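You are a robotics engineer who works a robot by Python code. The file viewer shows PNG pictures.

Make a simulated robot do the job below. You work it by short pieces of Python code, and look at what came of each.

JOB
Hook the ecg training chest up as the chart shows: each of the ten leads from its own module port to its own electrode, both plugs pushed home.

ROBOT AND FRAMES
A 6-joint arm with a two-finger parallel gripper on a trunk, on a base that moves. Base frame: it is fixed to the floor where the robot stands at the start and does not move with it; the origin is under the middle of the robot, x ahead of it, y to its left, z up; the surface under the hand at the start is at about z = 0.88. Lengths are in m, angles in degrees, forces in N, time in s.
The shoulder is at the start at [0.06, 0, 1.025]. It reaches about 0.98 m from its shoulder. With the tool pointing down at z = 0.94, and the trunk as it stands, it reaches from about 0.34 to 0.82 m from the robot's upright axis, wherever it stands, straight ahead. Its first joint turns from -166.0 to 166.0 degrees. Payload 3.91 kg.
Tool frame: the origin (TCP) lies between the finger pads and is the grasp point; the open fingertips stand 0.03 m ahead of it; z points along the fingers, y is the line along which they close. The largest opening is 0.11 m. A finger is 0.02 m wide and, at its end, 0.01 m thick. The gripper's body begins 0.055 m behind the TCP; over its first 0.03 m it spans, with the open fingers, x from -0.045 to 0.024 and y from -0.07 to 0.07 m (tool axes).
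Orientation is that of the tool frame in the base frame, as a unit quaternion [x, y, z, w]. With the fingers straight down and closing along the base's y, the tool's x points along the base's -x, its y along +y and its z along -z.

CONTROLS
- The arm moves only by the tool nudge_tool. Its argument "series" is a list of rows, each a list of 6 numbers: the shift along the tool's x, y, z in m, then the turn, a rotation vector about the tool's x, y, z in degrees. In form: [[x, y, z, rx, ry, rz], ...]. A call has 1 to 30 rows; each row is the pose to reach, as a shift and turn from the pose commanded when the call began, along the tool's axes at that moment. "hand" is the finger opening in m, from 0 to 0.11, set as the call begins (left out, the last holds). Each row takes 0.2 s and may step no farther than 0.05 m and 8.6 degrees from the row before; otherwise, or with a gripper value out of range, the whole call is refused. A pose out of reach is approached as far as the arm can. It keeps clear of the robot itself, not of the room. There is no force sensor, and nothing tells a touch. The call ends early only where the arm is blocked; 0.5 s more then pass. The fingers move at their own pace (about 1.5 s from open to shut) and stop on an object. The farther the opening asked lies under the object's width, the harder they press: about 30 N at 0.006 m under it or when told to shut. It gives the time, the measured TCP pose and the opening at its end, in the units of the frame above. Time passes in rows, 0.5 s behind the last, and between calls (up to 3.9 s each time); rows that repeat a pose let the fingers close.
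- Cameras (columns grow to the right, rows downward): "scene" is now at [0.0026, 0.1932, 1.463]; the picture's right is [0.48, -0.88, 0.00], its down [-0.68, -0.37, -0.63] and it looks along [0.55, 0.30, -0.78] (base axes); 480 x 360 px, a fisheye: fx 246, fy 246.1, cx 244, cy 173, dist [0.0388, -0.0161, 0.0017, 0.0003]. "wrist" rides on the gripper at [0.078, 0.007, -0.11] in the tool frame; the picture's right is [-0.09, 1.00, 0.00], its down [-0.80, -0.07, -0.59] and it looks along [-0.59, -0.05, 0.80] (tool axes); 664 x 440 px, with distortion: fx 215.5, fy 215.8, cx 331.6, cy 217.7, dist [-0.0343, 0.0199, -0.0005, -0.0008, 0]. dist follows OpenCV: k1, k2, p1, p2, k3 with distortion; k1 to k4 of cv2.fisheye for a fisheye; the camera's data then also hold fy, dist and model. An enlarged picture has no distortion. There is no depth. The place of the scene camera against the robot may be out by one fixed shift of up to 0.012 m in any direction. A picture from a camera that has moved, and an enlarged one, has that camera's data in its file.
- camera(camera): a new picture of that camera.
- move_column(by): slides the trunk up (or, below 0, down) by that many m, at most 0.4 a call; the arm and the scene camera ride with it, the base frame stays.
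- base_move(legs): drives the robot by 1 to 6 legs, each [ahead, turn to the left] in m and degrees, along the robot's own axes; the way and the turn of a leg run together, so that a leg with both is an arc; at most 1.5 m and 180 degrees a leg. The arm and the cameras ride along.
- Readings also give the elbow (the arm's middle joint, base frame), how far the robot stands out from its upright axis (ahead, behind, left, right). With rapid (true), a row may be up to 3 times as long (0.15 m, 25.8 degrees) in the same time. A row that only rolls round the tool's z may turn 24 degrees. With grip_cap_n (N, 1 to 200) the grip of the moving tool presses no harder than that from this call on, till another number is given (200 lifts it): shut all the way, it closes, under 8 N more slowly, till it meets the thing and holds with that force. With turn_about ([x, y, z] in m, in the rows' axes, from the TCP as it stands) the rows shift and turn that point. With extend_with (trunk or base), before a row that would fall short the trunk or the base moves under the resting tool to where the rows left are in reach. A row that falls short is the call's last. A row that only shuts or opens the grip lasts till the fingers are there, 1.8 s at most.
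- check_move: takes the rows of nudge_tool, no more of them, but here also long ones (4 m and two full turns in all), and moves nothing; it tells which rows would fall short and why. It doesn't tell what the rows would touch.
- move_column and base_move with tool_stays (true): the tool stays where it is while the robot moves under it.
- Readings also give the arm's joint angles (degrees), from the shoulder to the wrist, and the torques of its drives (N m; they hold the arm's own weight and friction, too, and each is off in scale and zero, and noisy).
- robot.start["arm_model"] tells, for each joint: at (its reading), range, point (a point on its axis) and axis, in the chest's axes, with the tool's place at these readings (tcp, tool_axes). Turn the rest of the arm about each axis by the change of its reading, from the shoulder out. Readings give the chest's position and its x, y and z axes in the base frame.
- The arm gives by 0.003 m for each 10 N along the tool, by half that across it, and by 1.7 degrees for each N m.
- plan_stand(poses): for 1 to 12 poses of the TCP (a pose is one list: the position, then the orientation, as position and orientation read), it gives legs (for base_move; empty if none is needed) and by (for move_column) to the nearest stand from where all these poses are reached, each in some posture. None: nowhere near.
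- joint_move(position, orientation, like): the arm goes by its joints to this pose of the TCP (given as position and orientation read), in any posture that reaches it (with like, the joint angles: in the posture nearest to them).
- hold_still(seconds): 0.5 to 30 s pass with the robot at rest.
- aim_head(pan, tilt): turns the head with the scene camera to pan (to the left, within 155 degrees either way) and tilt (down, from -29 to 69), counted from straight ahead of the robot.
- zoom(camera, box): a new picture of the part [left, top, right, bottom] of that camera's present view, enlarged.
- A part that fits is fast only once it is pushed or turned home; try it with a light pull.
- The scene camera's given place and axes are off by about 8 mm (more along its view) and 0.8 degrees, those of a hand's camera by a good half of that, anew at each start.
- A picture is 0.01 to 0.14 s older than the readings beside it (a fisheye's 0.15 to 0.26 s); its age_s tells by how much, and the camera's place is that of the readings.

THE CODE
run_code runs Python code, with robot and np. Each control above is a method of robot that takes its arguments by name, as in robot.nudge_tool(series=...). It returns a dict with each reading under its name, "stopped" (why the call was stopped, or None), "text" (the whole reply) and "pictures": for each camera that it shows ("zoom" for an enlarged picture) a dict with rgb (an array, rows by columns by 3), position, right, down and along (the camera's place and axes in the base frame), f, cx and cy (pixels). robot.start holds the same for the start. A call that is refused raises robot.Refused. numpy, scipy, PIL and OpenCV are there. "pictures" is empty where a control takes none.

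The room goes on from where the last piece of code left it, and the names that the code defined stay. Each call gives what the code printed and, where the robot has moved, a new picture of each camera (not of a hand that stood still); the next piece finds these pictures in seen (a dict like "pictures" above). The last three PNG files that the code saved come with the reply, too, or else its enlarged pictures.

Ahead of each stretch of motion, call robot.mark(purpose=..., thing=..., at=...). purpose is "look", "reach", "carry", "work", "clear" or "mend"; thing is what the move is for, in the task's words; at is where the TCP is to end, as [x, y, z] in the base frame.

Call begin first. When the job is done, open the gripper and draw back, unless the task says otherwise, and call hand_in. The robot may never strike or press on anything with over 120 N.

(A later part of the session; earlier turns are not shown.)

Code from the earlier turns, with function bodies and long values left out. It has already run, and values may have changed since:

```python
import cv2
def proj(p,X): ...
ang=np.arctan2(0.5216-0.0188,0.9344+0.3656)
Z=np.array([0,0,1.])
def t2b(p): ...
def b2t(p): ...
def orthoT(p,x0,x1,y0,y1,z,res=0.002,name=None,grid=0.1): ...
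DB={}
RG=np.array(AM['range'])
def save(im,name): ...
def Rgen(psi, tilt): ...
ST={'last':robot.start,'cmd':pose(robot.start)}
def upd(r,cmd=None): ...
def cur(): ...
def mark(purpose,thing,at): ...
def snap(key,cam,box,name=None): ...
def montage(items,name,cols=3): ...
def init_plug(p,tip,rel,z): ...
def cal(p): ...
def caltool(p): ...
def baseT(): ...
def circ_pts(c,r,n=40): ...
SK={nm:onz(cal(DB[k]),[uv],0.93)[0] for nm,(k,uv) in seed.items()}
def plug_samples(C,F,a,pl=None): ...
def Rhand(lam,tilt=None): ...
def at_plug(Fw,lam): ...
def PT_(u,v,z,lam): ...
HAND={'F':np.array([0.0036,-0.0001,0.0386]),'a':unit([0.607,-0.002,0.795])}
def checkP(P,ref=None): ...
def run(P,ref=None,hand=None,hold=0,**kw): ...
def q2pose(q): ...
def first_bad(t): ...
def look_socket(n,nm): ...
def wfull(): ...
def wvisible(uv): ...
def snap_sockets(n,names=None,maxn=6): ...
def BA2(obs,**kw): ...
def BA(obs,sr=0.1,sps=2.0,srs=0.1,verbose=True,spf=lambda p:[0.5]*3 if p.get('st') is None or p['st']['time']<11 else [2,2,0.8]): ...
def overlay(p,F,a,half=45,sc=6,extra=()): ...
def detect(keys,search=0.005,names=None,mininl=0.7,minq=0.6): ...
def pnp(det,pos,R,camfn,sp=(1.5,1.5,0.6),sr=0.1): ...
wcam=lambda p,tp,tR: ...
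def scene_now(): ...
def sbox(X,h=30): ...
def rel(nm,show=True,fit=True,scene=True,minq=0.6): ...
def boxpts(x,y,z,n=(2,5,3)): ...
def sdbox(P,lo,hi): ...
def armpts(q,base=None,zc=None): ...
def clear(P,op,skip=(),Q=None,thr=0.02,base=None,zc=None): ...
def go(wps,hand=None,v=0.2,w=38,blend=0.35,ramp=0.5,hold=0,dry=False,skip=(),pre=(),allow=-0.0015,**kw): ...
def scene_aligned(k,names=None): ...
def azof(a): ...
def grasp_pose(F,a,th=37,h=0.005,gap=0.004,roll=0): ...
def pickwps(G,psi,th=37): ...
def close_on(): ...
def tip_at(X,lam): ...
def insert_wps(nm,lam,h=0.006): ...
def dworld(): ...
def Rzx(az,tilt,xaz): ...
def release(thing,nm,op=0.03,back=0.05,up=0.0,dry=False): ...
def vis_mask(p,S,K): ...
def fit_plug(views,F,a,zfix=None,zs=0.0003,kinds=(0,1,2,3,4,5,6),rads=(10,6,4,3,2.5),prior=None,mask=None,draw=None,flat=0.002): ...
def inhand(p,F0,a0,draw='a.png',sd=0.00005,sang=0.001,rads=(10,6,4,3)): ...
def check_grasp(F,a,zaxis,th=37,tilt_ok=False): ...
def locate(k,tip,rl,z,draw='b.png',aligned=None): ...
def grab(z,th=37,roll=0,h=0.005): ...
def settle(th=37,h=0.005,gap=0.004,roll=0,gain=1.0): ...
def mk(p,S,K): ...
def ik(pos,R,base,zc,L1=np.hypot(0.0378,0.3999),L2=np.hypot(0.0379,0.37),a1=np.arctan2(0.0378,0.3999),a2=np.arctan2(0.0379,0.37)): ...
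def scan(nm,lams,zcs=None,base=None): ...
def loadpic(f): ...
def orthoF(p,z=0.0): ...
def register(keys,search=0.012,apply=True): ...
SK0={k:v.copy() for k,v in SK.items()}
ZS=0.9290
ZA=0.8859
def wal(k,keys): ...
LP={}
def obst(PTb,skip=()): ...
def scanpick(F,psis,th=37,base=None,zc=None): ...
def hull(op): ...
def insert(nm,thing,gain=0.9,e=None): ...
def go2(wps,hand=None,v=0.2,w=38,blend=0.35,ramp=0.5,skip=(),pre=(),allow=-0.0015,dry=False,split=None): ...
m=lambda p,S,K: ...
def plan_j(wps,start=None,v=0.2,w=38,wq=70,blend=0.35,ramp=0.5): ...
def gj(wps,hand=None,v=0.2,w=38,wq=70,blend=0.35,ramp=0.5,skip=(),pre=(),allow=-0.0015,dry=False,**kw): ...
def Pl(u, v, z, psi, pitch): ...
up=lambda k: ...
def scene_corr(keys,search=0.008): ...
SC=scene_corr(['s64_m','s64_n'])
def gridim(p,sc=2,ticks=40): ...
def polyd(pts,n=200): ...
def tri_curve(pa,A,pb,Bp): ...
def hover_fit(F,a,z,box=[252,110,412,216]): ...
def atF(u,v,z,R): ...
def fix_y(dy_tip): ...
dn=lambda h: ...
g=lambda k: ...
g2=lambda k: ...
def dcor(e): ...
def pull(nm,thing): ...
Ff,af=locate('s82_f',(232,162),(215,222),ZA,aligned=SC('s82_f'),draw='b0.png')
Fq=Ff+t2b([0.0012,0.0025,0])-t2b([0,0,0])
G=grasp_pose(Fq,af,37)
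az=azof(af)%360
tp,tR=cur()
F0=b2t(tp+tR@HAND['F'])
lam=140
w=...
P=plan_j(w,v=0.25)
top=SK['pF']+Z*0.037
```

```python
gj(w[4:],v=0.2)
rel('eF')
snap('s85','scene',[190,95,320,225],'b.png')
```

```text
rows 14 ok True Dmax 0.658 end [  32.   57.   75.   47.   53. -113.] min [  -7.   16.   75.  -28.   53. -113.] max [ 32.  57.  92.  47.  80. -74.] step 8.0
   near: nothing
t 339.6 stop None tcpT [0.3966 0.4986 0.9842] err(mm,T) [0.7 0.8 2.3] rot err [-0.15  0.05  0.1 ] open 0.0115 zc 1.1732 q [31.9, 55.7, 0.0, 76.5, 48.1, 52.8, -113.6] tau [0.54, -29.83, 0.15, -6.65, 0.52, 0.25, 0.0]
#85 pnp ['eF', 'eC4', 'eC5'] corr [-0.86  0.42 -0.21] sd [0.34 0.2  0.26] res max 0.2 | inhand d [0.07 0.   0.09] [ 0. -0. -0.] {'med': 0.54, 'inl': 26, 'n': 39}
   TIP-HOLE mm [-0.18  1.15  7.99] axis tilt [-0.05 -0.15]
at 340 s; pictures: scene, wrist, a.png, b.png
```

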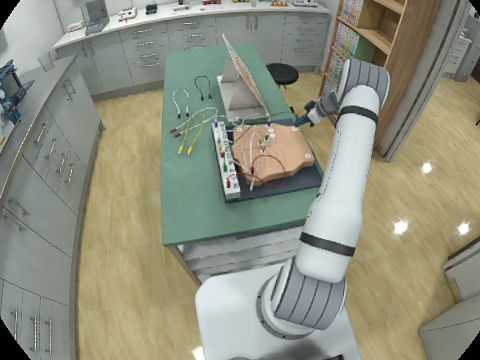

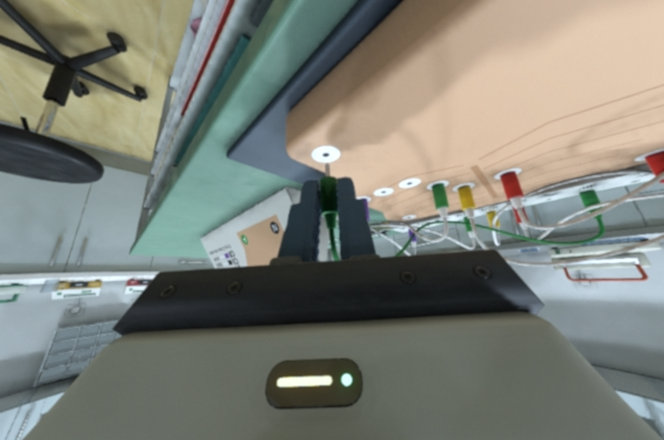

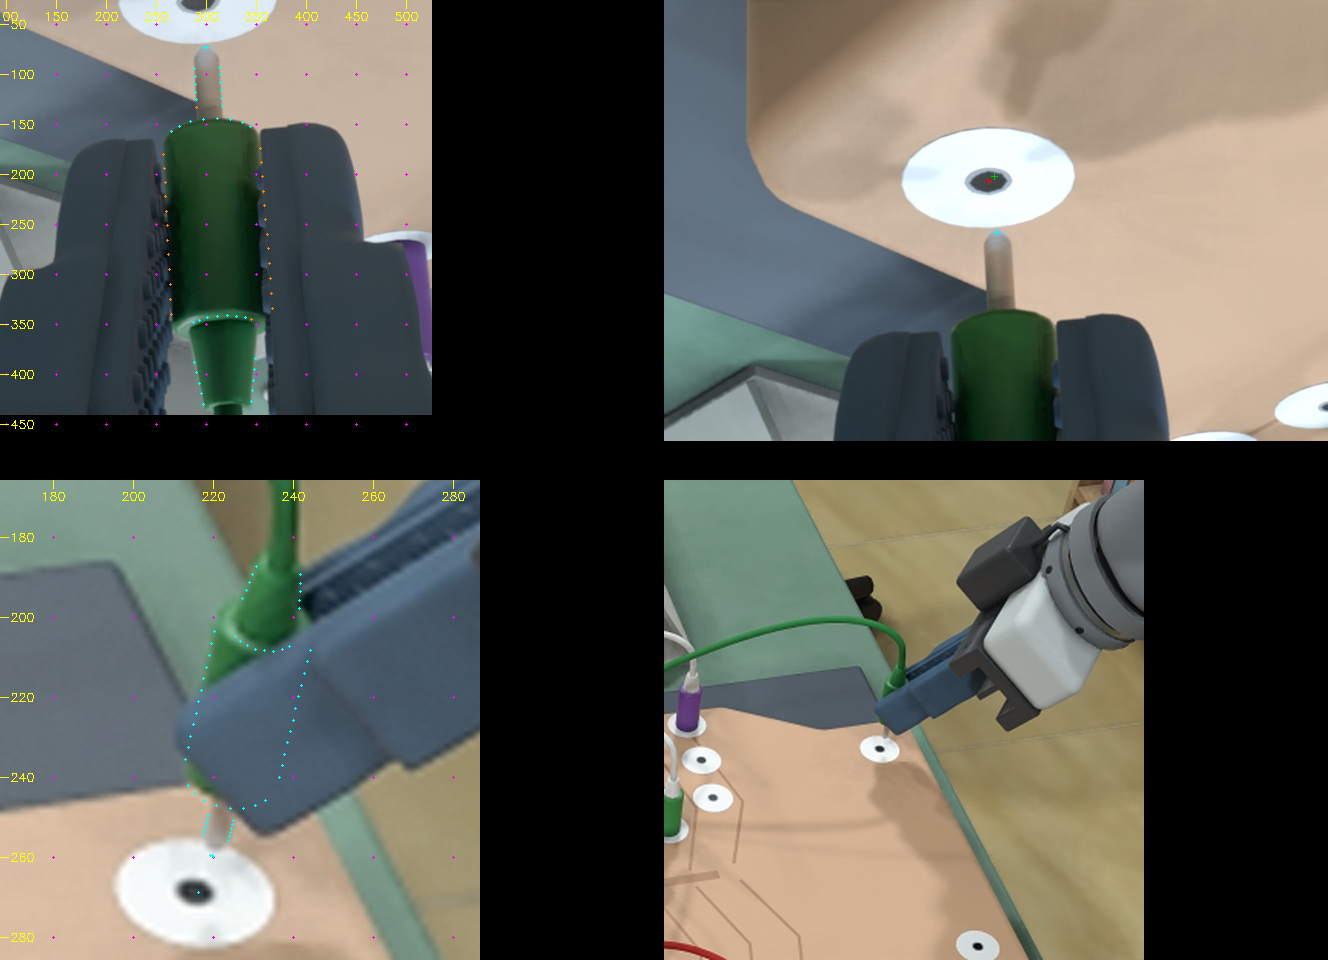

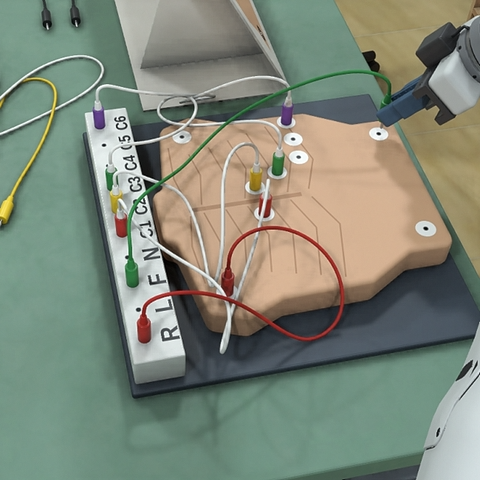

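```python
insert('eF','F plug in electrode F',gain=0.6)
```

```text
t 341.3 stop None tcpT [0.3973 0.4963 0.9689] err(mm,T) [ 1.3 -0.8  2. ] rot err [-0.35 -0.38  0.  ] open 0.0115 zc 1.1751 q [31.9, 57.4, 0.0, 75.8, 49.0, 52.4, -114.6] tau [1.83, -27.91, -0.03, -6.44, 0.04, -0.48, -0.01]
   depth after first feed 7.3 mm
t 342.3 stop None tcpT [0.3959 0.4976 0.9613] err(mm,T) [-0.   0.5  7.3] rot err [-0.61 -0.52  0.07] open 0.0115 zc 1.1749 q [32.0, 58.4, 0.0, 75.5, 49.7, 52.1, -115.5] tau [3.04, -20.37, 0.02, -4.05, -0.84, -1.27, -0.13]
#86 pnp ['eC4', 'eC5'] corr [ 0.03  0.26 -0.1 ] sd [1.15 0.28 0.39] res max 0.1 | inhand d [-0.04  0.   -0.05] [ 0. -0. -0.] {'med': 0.84, 'inl': 18, 'n': 28}
   TIP-HOLE mm [  0.53  -0.43 -14.36] axis tilt [ 0.51 -0.61]
   seated depth corrected -13.96
t 343.3 stop None tcpT [0.3962 0.4972 0.9615] err(mm,T) [ 0.3  0.1 -0.4] rot err [-0.13 -0.21  0.04] open 0.0115 zc 1.1751 q [31.9, 58.0, 0.0, 75.7, 49.1, 52.0, -114.9] tau [1.79, -32.68, 0.19, -7.81, 0.58, -0.07, 0.0]
#87 pnp ['eC4', 'eC5'] corr [-0.03  0.23 -0.09] sd [1.14 0.28 0.39] res max 0.1 | inhand d [-0.01 -0.   -0.  ] [ 0.  0. -0.] {'med': 0.79, 'inl': 17, 'n': 28}
   TIP-HOLE mm [  0.51  -0.42 -14.41] axis tilt [ 0.21 -0.13]
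   PULL: rose -0.06 mm (raw -0.05)
at 343 s; pictures: scene, wrist, a.png
```

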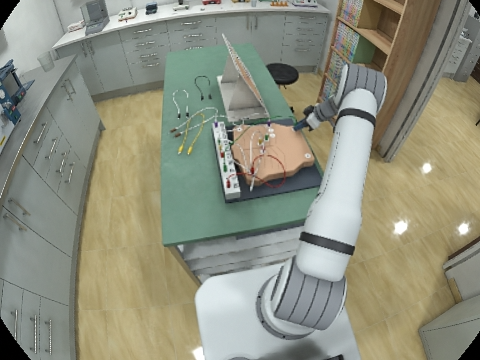

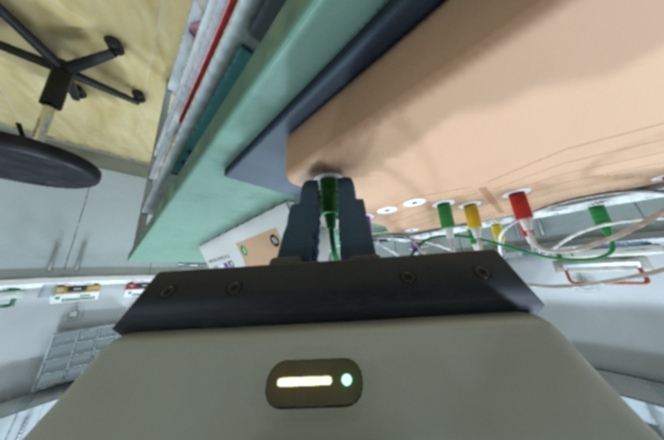

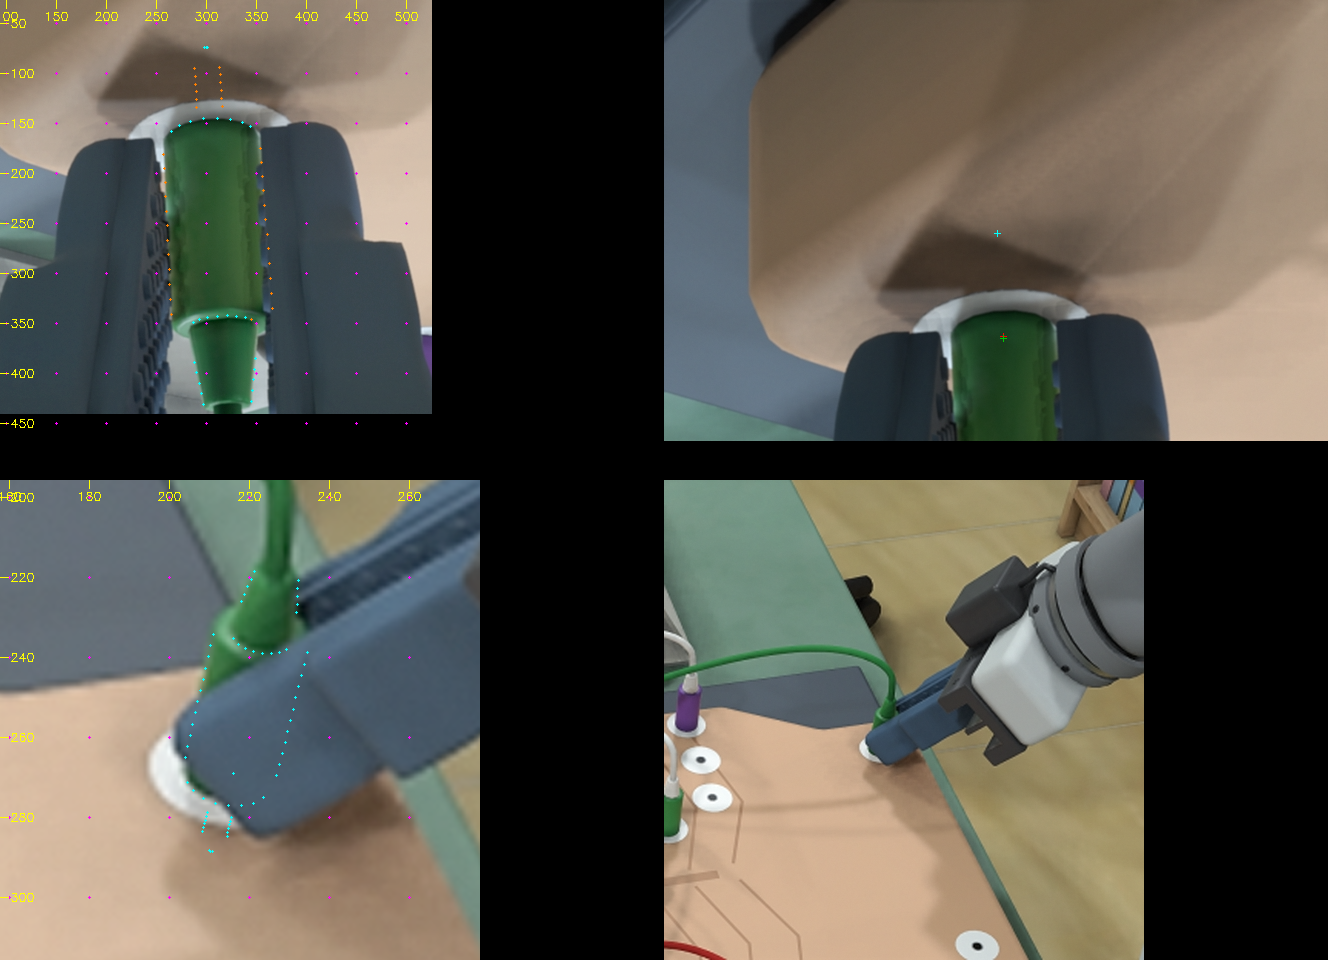

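```python
snap('w87_c','wrist',[380,170,664,300])
release('F plug in electrode F','eF',op=0.028,back=0.07,up=0.02)
snap('s88_c','scene',[205,105,305,205]); snap('w88_c','wrist',[340,130,664,290])
snap('s88_b','scene',[150,65,245,160])
save(gridim(DB['s88_c']),'a.png'); save(gridim(DB['w88_c']),'b.png'); save(gridim(DB['s88_b']),'c.png')
```

```text
rows 8 ok True Dmax 0.660 end [  36.   51.   76.   45.   58. -112.] min [  32.   51.   74.   45.   52. -114.] max [  36.   59.   76.   48.   58. -112.] step 2.1
   near: finger-chest 2.3@0
t 345.5 stop None tcpT [0.3656 0.5238 1.0384] err(mm,T) [ 1.6 -0.3  2.3] rot err [-0.04 -0.27  0.08] open 0.0275 zc 1.1753 q [35.5, 50.6, 0.0, 77.3, 44.9, 58.0, -111.9] tau [0.41, -28.66, 0.18, -7.44, 0.57, 0.29, 0.01]
at 346 s; pictures: scene, wrist, a.png, b.png, c.png
```

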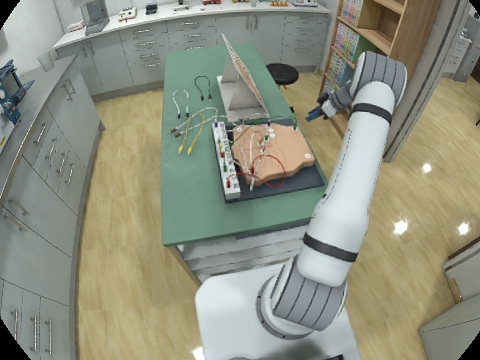

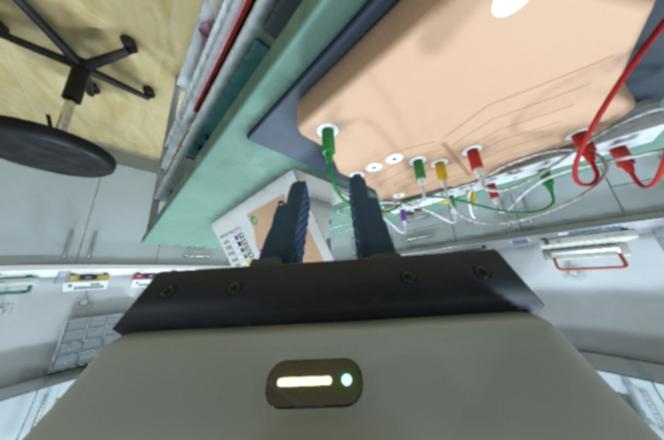

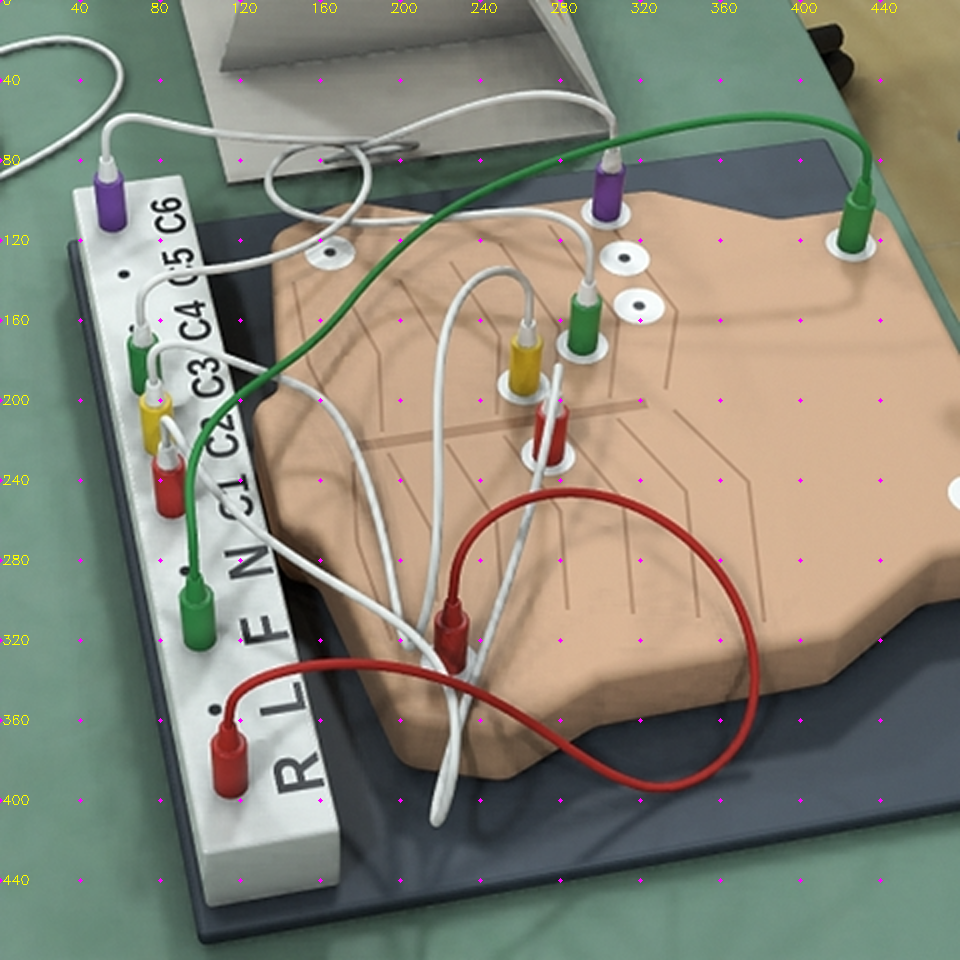

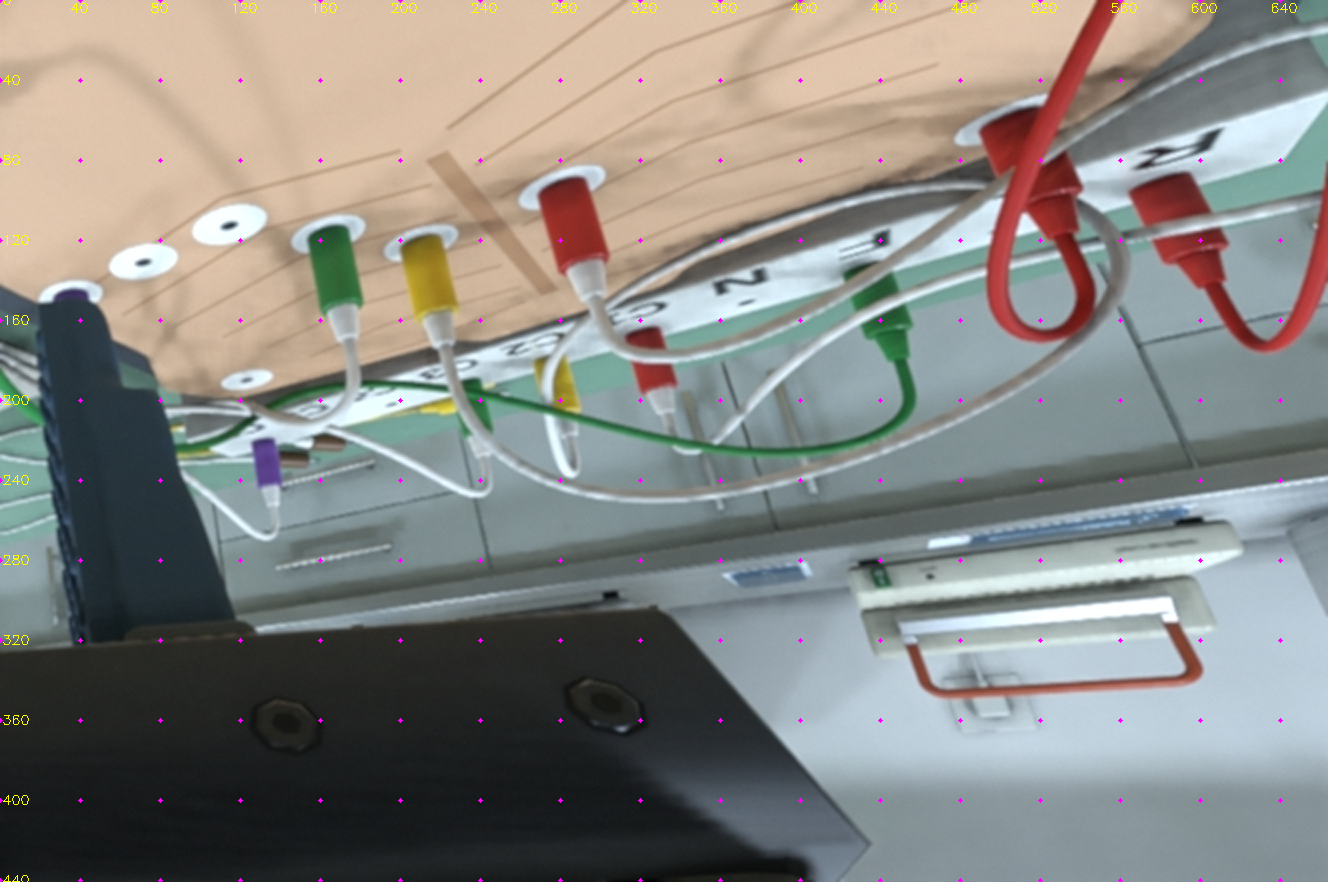

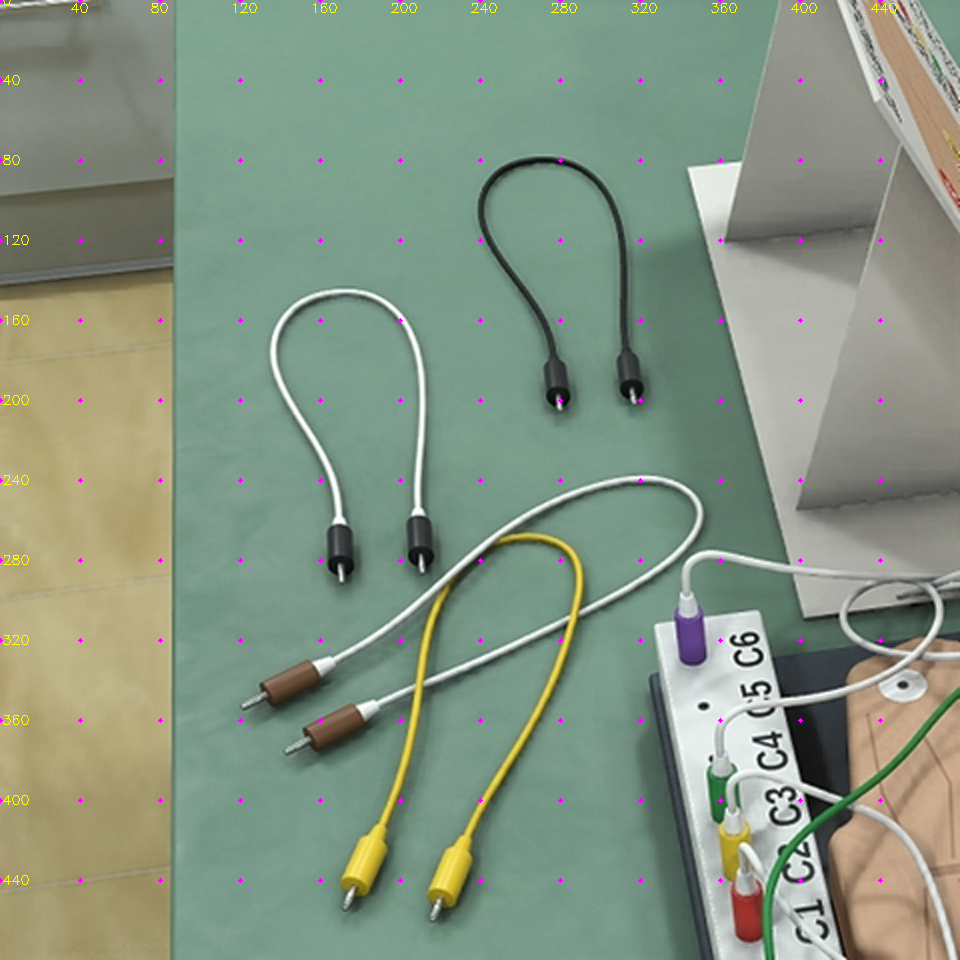

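```python
snap('s88_m','scene',sbox(t2b([0.70,0.46,ZS]),25)); snap('s88_n','scene',sbox(t2b([0.48,0.55,ZS]),30))
SC=scene_corr(['s88_m','s88_n'])
sl=SC('s88_c'); wl=cal(DB['w88_c'])
gs=[(97,285),(95,245),(103,215),(130,190),(160,163),(190,130),(220,105),(260,86),(300,72),(340,62),(385,57),(420,63),(434,85)]
print('F'); print(tri_curve(wl,[(452,205),(430,220),(390,226),(340,220),(300,210),(260,200),(220,194),(180,191),(150,197),(125,212),(100,224)],sl,gs).round(3))
snap('w88_d','wrist',[310,140,420,240]); save(gridim(DB['w88_d']),'a.png')
```

```text
['eC4', 'eC5', 'eN'] [-4.01  3.55 -1.85  0.04  0.03 -0.02] res 0.3
F
[[ 0.723  0.643  0.057  0.   ]
 [ 0.721  0.63   0.064  0.   ]
 [ 0.713  0.608  0.065  0.   ]
 [ 0.697  0.583  0.056 -0.   ]
 [ 0.685  0.562  0.045 -0.   ]
 [ 0.672  0.54   0.033 -0.   ]
 [ 0.654  0.518  0.025 -0.   ]
 [ 0.637  0.494  0.019  0.   ]
 [ 0.616  0.477  0.024  0.   ]
 [ 0.582  0.47   0.041  0.   ]
 [ 0.537  0.472  0.06   0.   ]]
at 346 s; pictures: a.png
```

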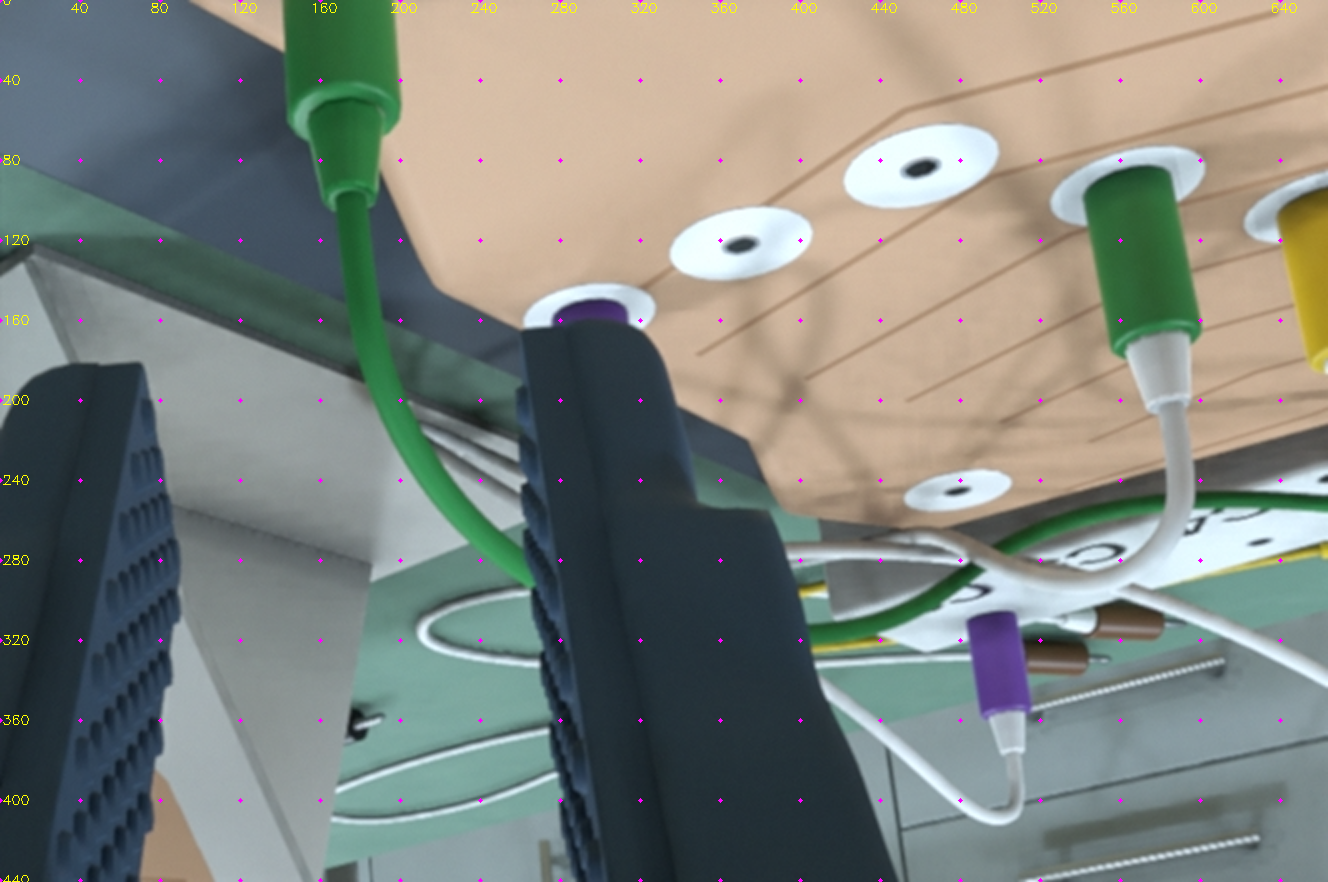

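```python
print(RG)
snap('s88_L','scene',sbox(t2b([0.90,0.42,0.886]),20)); snap('s88_5','scene',sbox(t2b([0.82,0.20,0.886]),25))
sb=SC('s88_b')
PX={'Ln':((217,459),(234,420)),'Lf':((172,454),(191,413)),'C4n':((143,375),(189,352)),'C4f':((121,353),(167,330)),'C5n':((211,285),(209,255)),'C5f':((171,290),(169,258)),'Nn':((317,200),(313,172)),'Nf':((280,203),(277,177))}
for k,(tp_,rl_) in PX.items():
    F,a=init_plug(sb,tp_,rl_,ZA); LP[k]=(F,a); print(k,b2t(F),'az %.0f'%azof(a))
def baseB(u,v,h):
    p=t2b([u,v,0]); return [p[0],p[1],h+np.degrees(ang)]
B0=baseB(1.26,0.50,180)
for zc in [0.83,0.88,1.17]:
    print('=== zc',zc)
    for k in ['Ln','C4n','C5n','Nf']: print(k,end=' '); scanpick(LP[k][0],[azof(LP[k][1])],base=B0,zc=zc)
    for nm,l in [('pL',[0]),('pN',[0]),('pC4',[0]),('pC5',[0]),('eL',[10]),('eN',[0]),('eC5',[60,100]),('eC4',[105,115])]:
        print(nm); scan(nm,l,[zc],B0)
```

```text
[[-164.  164.]
 [ -84.  118.]
 [   0.    0.]
 [   2.  147.]
 [-164.  164.]
 [-115.  115.]
 [-172.  172.]]
Ln [0.8518 0.4968 0.8859] az 68
Lf [0.8896 0.4821 0.8859] az 69
C4n [0.9064 0.3838 0.8859] az 28
C4f [0.9259 0.3495 0.8859] az 29
C5n [0.8485 0.2603 0.8859] az 89
C5f [0.8882 0.259  0.8859] az 90
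Nn [0.7284 0.138  0.8859] az 88
Nf [0.7682 0.1379 0.8859] az 89
=== zc 0.83
Ln psi 68.22236572459549 D 0.501 [[-24.0, 14.0, 111.0, -34.0, 97.0, -35.0]]   near: finger-table 1.2@0; body-pC6 11.3@0; body-module 12.1@0; block-table 19.4@0; wrist-pC6 29.9@0
C4n psi 28.310146790659104 D 0.549 [[-24.0, 21.0, 101.0, -4.0, 111.0, -4.0]]   near: finger-table 1.2@0; block-table 19.4@0
C5n psi 89.31204514748894 D 0.596 [[-51.0, 27.0, 91.0, -31.0, 106.0, -35.0]]   near: finger-table 1.2@0; block-table 19.4@0
Nf psi 88.66976202790642 D 0.736 [[-52.0, 52.0, 47.0, -35.0, 123.0, -45.0]]   near: finger-table 1.2@0; block-table 19.4@0
pL
zc 0.83 lam 0 D 0.481 [[29.0, -2.0, 114.0, 28.0, 38.0, -46.0]]   near: finger-module 4.5@0; finger-pF 7.1@0; finger-pR 7.8@0
pN
zc 0.83 lam 0 D 0.459 [[19.0, -6.0, 119.0, 20.0, 34.0, -32.0]]   near: finger-module 4.5@0; finger-pC1 7.2@0; finger-pF 7.8@0
pC4
zc 0.83 lam 0 D 0.444 [[-4.0, -9.0, 121.0, -5.0, 31.0, 7.0]]   near: finger-module 4.5@0; finger-pC3 7.8@0
pC5
zc 0.83 lam 0 D 0.447 [[-10.0, -9.0, 121.0, -11.0, 32.0, 17.0]]   near: finger-module 4.5@0; finger-pC6 7.2@0
eL
zc 0.83 lam 10 D 0.516 [[-4.0, 4.0, 108.0, 7.0, 32.0, -11.0]]   near: finger-chest 4.3@0; body-pC6 21.1@0; finger-module 27.9@0; body-pC3 30.1@0
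eN
zc 0.83 lam 0 D 0.724 [[12.0, 41.0, 53.0, 9.0, 51.0, -15.0]]   near: finger-chest 4.3@0; cam-eC1 20.5@0
eC5
zc 0.83 lam 60 D 0.691 [[9.0, 34.0, 65.0, 36.0, 71.0, -78.0]]   near: finger-chest 4.3@0; finger-eC3 10.5@0; finger-eC6 15.3@0; body-eC3 21.5@0; body-eC2 23.4@0; cam-eC1 25.2@0; finger-eC2 34.5@0
zc 0.83 lam 100 D 0.781 []   near: finger-chest 4.3@0; finger-eC3 8.4@0; finger-eC6 19.0@0; body-eC2 22.8@0; body-eC1 28.6@0; body-eC3 30.4@0
eC4
zc 0.83 lam 105 D 0.795 []   near: finger-eC3 3.7@0; finger-chest 4.3@0; body-eC1 22.5@0
zc 0.83 lam 115 D 0.815 []   near: finger-chest 4.3@0; finger-eC3 6.0@0; body-eC1 33.5@0
=== zc 0.88
Ln psi 68.22236572459549 D 0.484 [[-24.0, 18.0, 114.0, -34.0, 91.0, -31.0]]   near: finger-table 1.2@0; body-pC6 11.3@0; body-module 12.1@0; block-table 19.4@0; wrist-pC6 29.9@0
C4n psi 28.310146790659104 D 0.533 [[-24.0, 24.0, 104.0, -3.0, 104.0, -3.0]]   near: finger-table 1.2@0; block-table 19.4@0
C5n psi 89.31204514748894 D 0.581 [[-51.0, 30.0, 94.0, -30.0, 100.0, -31.0]]   near: finger-table 1.2@0; block-table 19.4@0
Nf psi 88.66976202790642 D 0.724 [[-52.0, 53.0, 52.0, -32.0, 117.0, -40.0]]   near: finger-table 1.2@0; block-table 19.4@0
pL
zc 0.88 lam 0 D 0.452 [[29.0, 0.0, 120.0, 34.0, 31.0, -53.0]]   near: finger-module 4.5@0; finger-pF 7.1@0; finger-pR 7.8@0
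pN
zc 0.88 lam 0 D 0.429 [[19.0, -4.0, 124.0, 26.0, 27.0, -39.0]]   near: finger-module 4.5@0; finger-pC1 7.2@0; finger-pF 7.8@0
pC4
zc 0.88 lam 0 D 0.413 [[-4.0, -6.0, 127.0, -6.0, 23.0, 9.0]]   near: finger-module 4.5@0; finger-pC3 7.8@0
pC5
zc 0.88 lam 0 D 0.416 [[-10.0, -6.0, 126.0, -15.0, 24.0, 21.0]]   near: finger-module 4.5@0; finger-pC6 7.2@0
eL
zc 0.88 lam 10 D 0.490 [[-4.0, 6.0, 113.0, 9.0, 25.0, -13.0]]   near: finger-chest 4.3@0; body-pC6 21.1@0; finger-module 27.9@0; body-pC3 30.1@0
eN
zc 0.88 lam 0 D 0.705 [[12.0, 41.0, 60.0, 10.0, 44.0, -17.0]]   near: finger-chest 4.3@0; cam-eC1 20.5@0
eC5
zc 0.88 lam 60 D 0.671 [[9.0, 35.0, 71.0, 38.0, 65.0, -83.0]]   near: finger-chest 4.3@0; finger-eC3 10.5@0; finger-eC6 15.3@0; body-eC3 21.5@0; body-eC2 23.4@0; cam-eC1 25.2@0; finger-eC2 34.5@0
zc 0.88 lam 100 D 0.763 [[9.0, 57.0, 30.0, 36.0, 104.0, -104.0]]   near: finger-chest 4.3@0; finger-eC3 8.4@0; finger-eC6 19.0@0; body-eC2 22.8@0; body-eC1 28.6@0; body-eC3 30.4@0
eC4
zc 0.88 lam 105 D 0.777 []   near: finger-eC3 3.7@0; finger-chest 4.3@0; body-eC1 22.5@0
zc 0.88 lam 115 D 0.798 []   near: finger-chest 4.3@0; finger-eC3 6.0@0; body-eC1 33.5@0
=== zc 1.17
Ln psi 68.22236572459549 D 0.481 [[-24.0, 53.0, 114.0, -39.0, 63.0, -10.0]]   near: finger-table 1.2@0; body-pC6 11.3@0; body-module 12.1@0; block-table 19.4@0; wrist-pC6 29.9@0
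C4n psi 28.310146790659104 D 0.530 [[-24.0, 56.0, 105.0, -3.0, 73.0, -1.0]]   near: finger-table 1.2@0; block-table 19.4@0
C5n psi 89.31204514748894 D 0.579 [[-51.0, 59.0, 94.0, -31.0, 75.0, -17.0]]   near: finger-table 1.2@0; block-table 19.4@0
Nf psi 88.66976202790642 D 0.723 [[-52.0, 76.0, 53.0, -29.0, 97.0, -28.0]]   near: finger-table 1.2@0; block-table 19.4@0
pL
zc 1.17 lam 0 D 0.381 [[29.0, 35.0, 132.0, 139.0, 26.0, -166.0]]   near: finger-module 4.5@0; finger-pF 7.1@0; finger-pR 7.8@0
pN
zc 1.17 lam 0 D 0.353 [[19.0, 33.0, 137.0, 155.0, 28.0, -173.0]]   near: finger-module 4.5@0; finger-pC1 7.2@0; finger-pF 7.8@0
pC4
zc 1.17 lam 0 D 0.334 [[-4.0, 32.0, 140.0, -175.0, 29.0, 179.0]]   near: finger-module 4.5@0; finger-pC3 7.8@0
pC5
zc 1.17 lam 0 D 0.338 [[-10.0, 32.0, 140.0, -168.0, 29.0, 177.0]]   near: finger-module 4.5@0; finger-pC6 7.2@0
eL
zc 1.17 lam 10 D 0.425 [[-4.0, 37.0, 125.0, 169.0, 19.0, -174.0]]   near: finger-chest 4.3@0; body-pC6 21.1@0; finger-module 27.9@0; body-pC3 30.1@0
eN
zc 1.17 lam 0 D 0.662 [[12.0, 59.0, 74.0, 31.0, 14.0, -40.0]]   near: finger-chest 4.3@0; cam-eC1 20.5@0
eC5
zc 1.17 lam 60 D 0.626 [[9.0, 54.0, 83.0, 56.0, 43.0, -111.0]]   near: finger-chest 4.3@0; finger-eC3 10.5@0; finger-eC6 15.3@0; body-eC3 21.5@0; body-eC2 23.4@0; cam-eC1 25.2@0; finger-eC2 34.5@0
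zc 1.17 lam 100 D 0.724 [[9.0, 68.0, 53.0, 36.0, 76.0, -123.0]]   near: finger-chest 4.3@0; finger-eC3 8.4@0; finger-eC6 19.0@0; body-eC2 22.8@0; body-eC1 28.6@0; body-eC3 30.4@0
eC4
zc 1.17 lam 105 D 0.739 [[11.0, 71.0, 46.0, 33.0, 82.0, -126.0]]   near: finger-eC3 3.7@0; finger-chest 4.3@0; body-eC1 22.5@0
zc 1.17 lam 115 D 0.760 [[10.0, 78.0, 33.0, 29.0, 93.0, -130.0]]   near: finger-chest 4.3@0; finger-eC3 6.0@0; body-eC1 33.5@0
at 346 s; pictures: 986_zoom.png, 988_zoom.png
```

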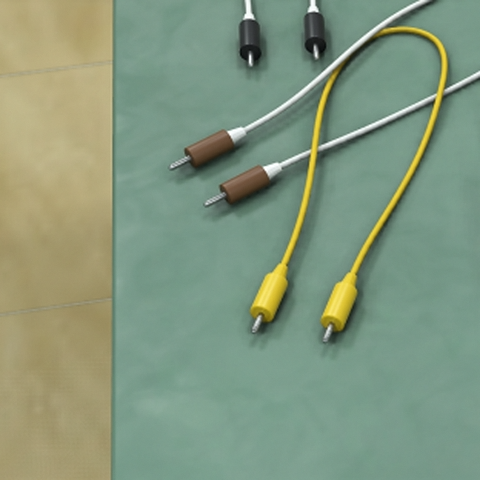

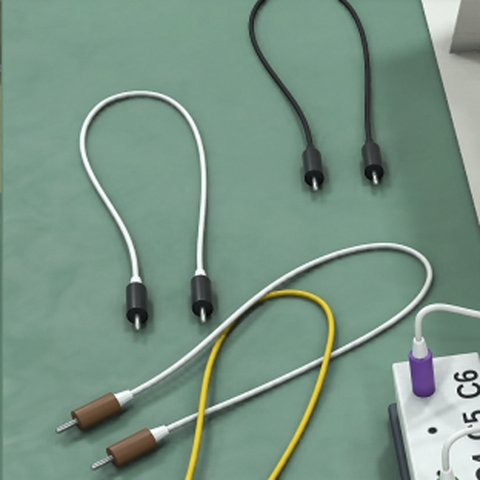

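```python
tr=(t2b([0.54,0.79,1.39]),Rgen(75,0))
mark('reach','L lead (yellow): drive round to the far side',t2b([0.92,0.58,1.39]))
gj([(t2b([0.40,0.60,1.20]),Rgen(120,-25)),tr],v=0.22)
print(baseT(),ST['last']['stands out'])
def simlegs(b,legs):
    x,y,h=b; out=[]
    for d,t in legs:
        n=200
        for i in range(n): h+=t/n/2; x+=d/n*np.cos(np.radians(h)); y+=d/n*np.sin(np.radians(h)); h+=t/n/2
        out.append((round(x,3),round(y,3),round(h,1)))
    return out
legs=[[-0.11,89.8],[0.48,0],[0.565,-90],[0.29,0]]
print(simlegs(baseT(),legs+[[0.157,-90]]))
```

```text
rows 14 ok True Dmax 0.648 end [ 17.  -7. 100.  -0.  87.  -2.] min [  17.   -7.   77.   -0.   53. -110.] max [ 35.  50. 102.  44.  87.  -2.] step 11.4
   near: nothing
t 348.7 stop None tcpT [0.5406 0.7926 1.3899] err(mm,T) [ 0.6  2.6 -0.1] rot err [-0.05  0.1   0.34] open 0.0275 zc 1.1753 q [17.3, -7.7, 0.0, 100.6, 0.0, 87.0, -2.3] tau [0.99, -8.23, 0.0, -8.44, 0.15, 0.08, -0.06]
[  0.6476   1.1955 -89.8449] [0.448, 0.26, 0.263, 0.263]
[(np.float64(0.578), np.float64(1.265), np.float64(-0.0)), (np.float64(1.058), np.float64(1.265), np.float64(-0.0)), (np.float64(1.417), np.float64(0.905), np.float64(-90.0)), (np.float64(1.417), np.float64(0.615), np.float64(-90.0)), (np.float64(1.317), np.float64(0.515), np.float64(-180.0))]
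at 349 s; pictures: scene, wrist
```

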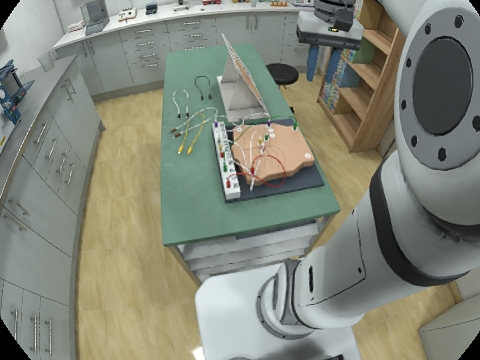

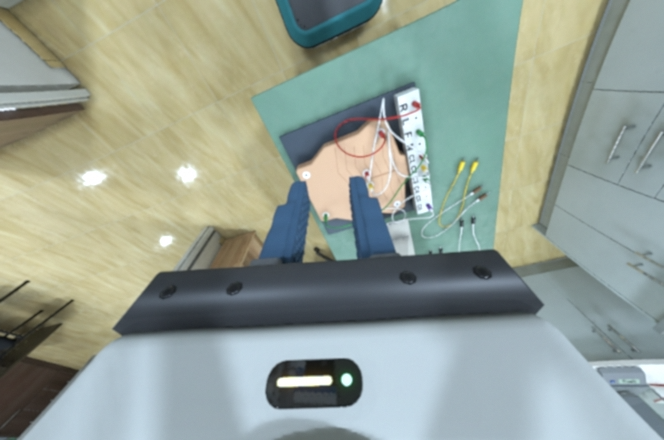

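```python
snap('w89_t','wrist',[290,80,450,240],'b.png')
s=scene_now(); orthoT(s,0.0,2.3,-0.8,1.8,0.0,res=0.003,name='a.png',grid=0.2)
orthoT(s,0.0,2.3,-0.8,1.8,0.9,res=0.003,name='c.png',grid=0.2);
```

```text
at 349 s; pictures: b.png, a.png, c.png
```

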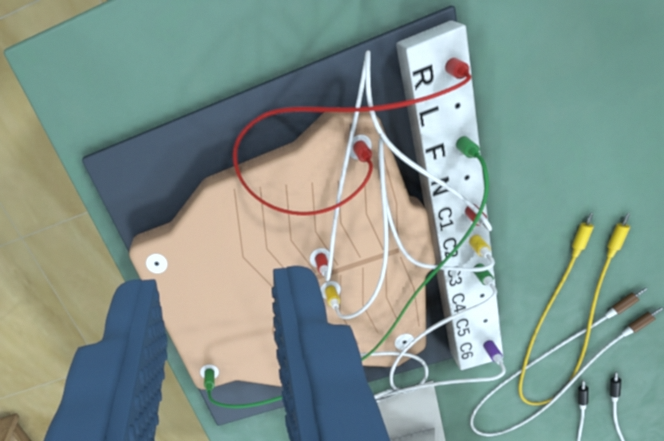

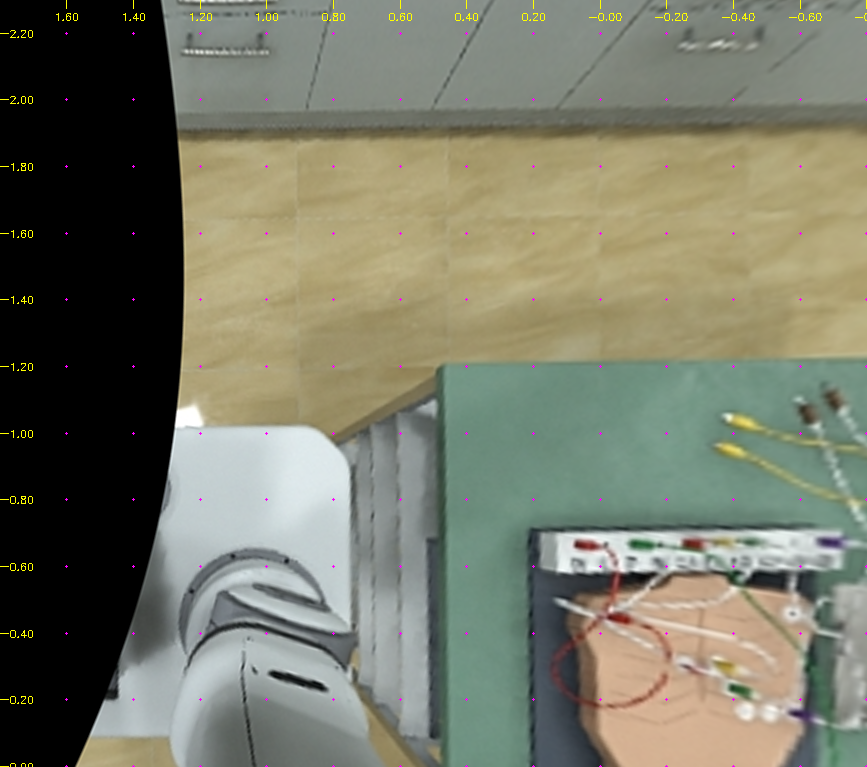

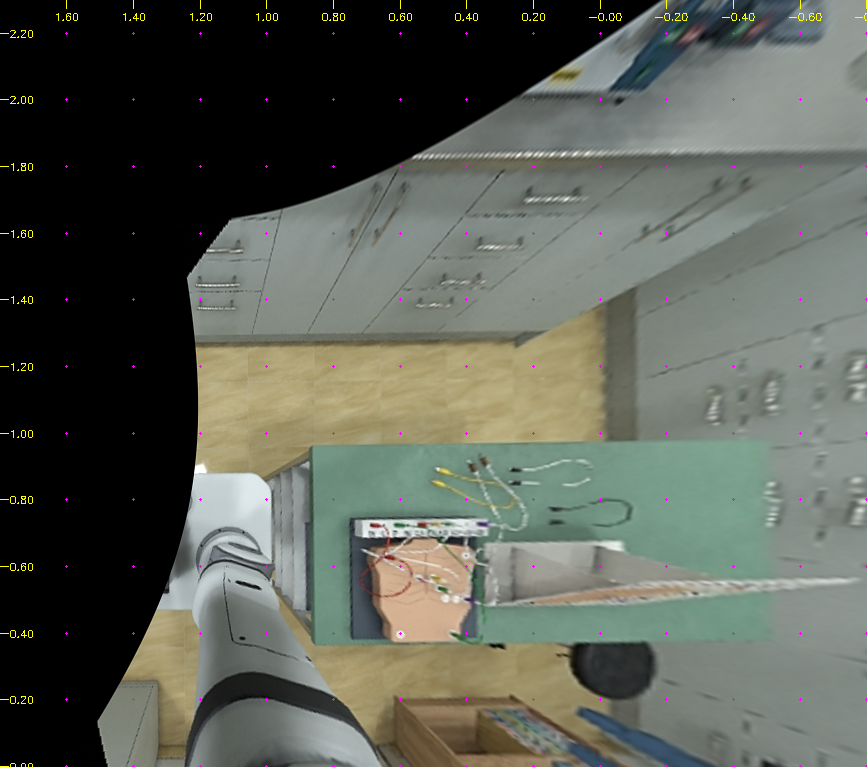

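```python
print('map shift so far mm',(b2t(SK['pC1']-SK0['pC1'])*1000).round(1))
SK1={k:v.copy() for k,v in SK.items()}
r=upd(robot.base_move(legs=[[-0.11,89.8],[0.47,0],[0.565,-90],[0.31,0]])); print(r['stopped'],baseT(),r['time'])
```

```text
map shift so far mm [-2.   0.6 -0.6]
None [  1.4098   0.5869 -90.9449] 362.7
at 363 s; pictures: scene, wrist
```

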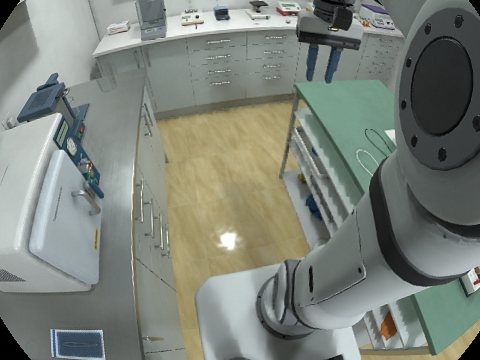

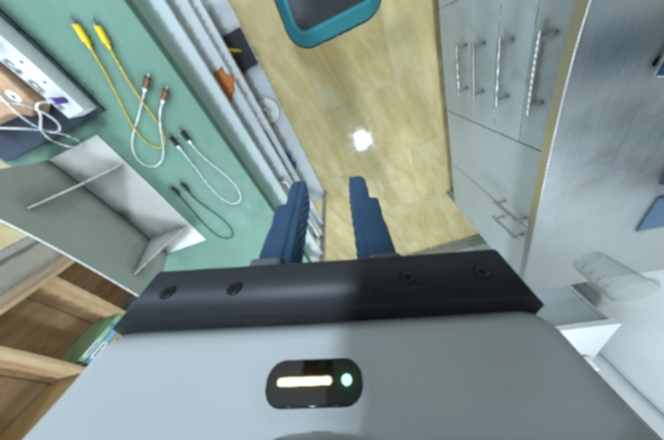

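```python
p=dict(seen['wrist']); p['cam']='wrist'; p['tool']=cur(); wv=cal(p)
print('expected px of L plugs',proj(wv,[LP['Ln'][0],LP['Lf'][0]]).round(0))
print(simlegs(baseT(),[[0.16,-89.05]]))
r=upd(robot.base_move(legs=[[0.16,-89.05]])); print(r['stopped'],baseT(),r['time'])
s=scene_now(); orthoT(s,0.3,1.2,-0.2,0.95,0.88,res=0.0012,name='a.png',grid=0.1);
```

```text
expected px of L plugs [[77. 26.]
 [98. 27.]]
[(np.float64(1.307), np.float64(0.486), np.float64(-180.0))]
None [   1.3096    0.4685 -179.1449] 367.4
at 367 s; pictures: scene, wrist, a.png
```

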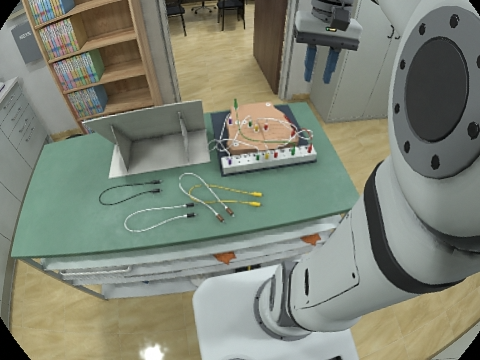

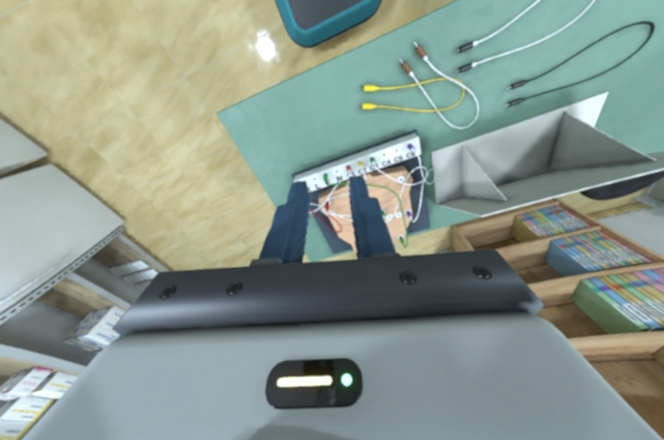

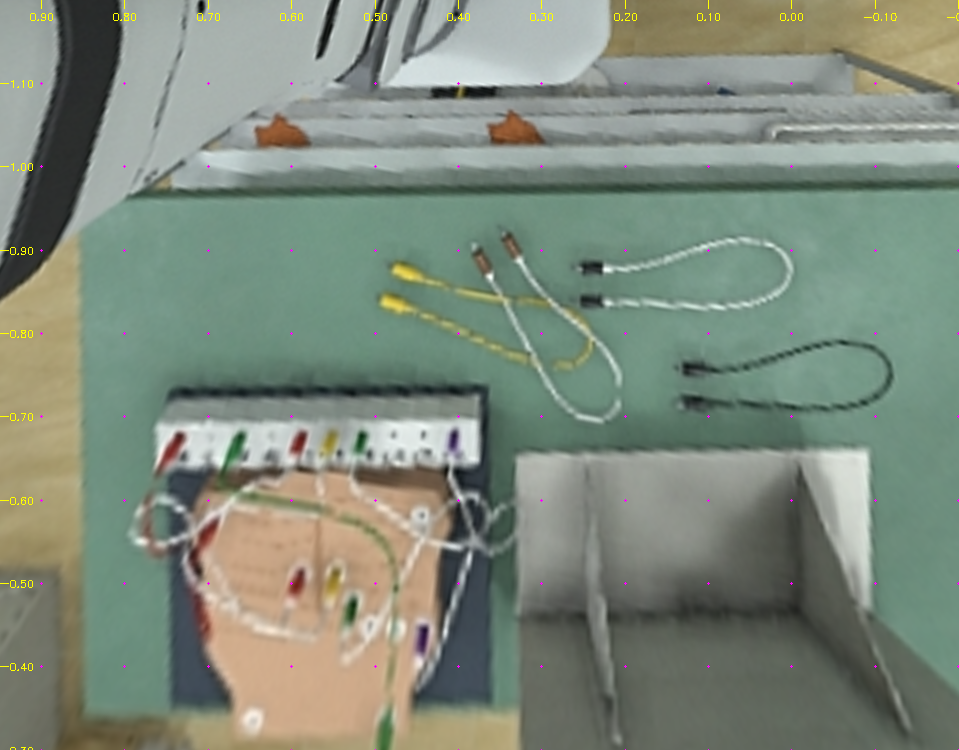

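```python
def wbox(X,h=25):
    p=robot.camera(camera='wrist')['pictures']['wrist']; p['cam']='wrist'; p['tool']=cur(); c=proj(cal(p),X)[0]; return [max(0,c[0]-1.5*h),max(0,c[1]-h),min(664,c[0]+1.5*h),min(440,c[1]+h)]
snap('w90_a','wrist',wbox(t2b([0.70,0.46,ZS]),30)); snap('w90_b','wrist',wbox(t2b([0.52,0.48,ZS]),30)); snap('w90_c','wrist',wbox(t2b([0.727,0.65,ZS]),30))
ims=[]
for k in ['w90_a','w90_b','w90_c']:
    im=DB[k]['rgb'].copy(); wv=cal(DB[k])
    for nm in SK:
        u=proj(wv,SK[nm])[0]
        if 0<u[0]<664 and 0<u[1]<441: cv2.drawMarker(im,(int(u[0]),int(u[1])),(255,0,0),cv2.MARKER_CROSS,9,1)
    ims.append(im)
snap('s90_c','scene',sbox(t2b([0.62,0.55,ZS]),48)); ims.append(DB['s90_c']['rgb'])
montage(ims,'a.png',2)
```

```text
at 367 s; pictures: a.png
```

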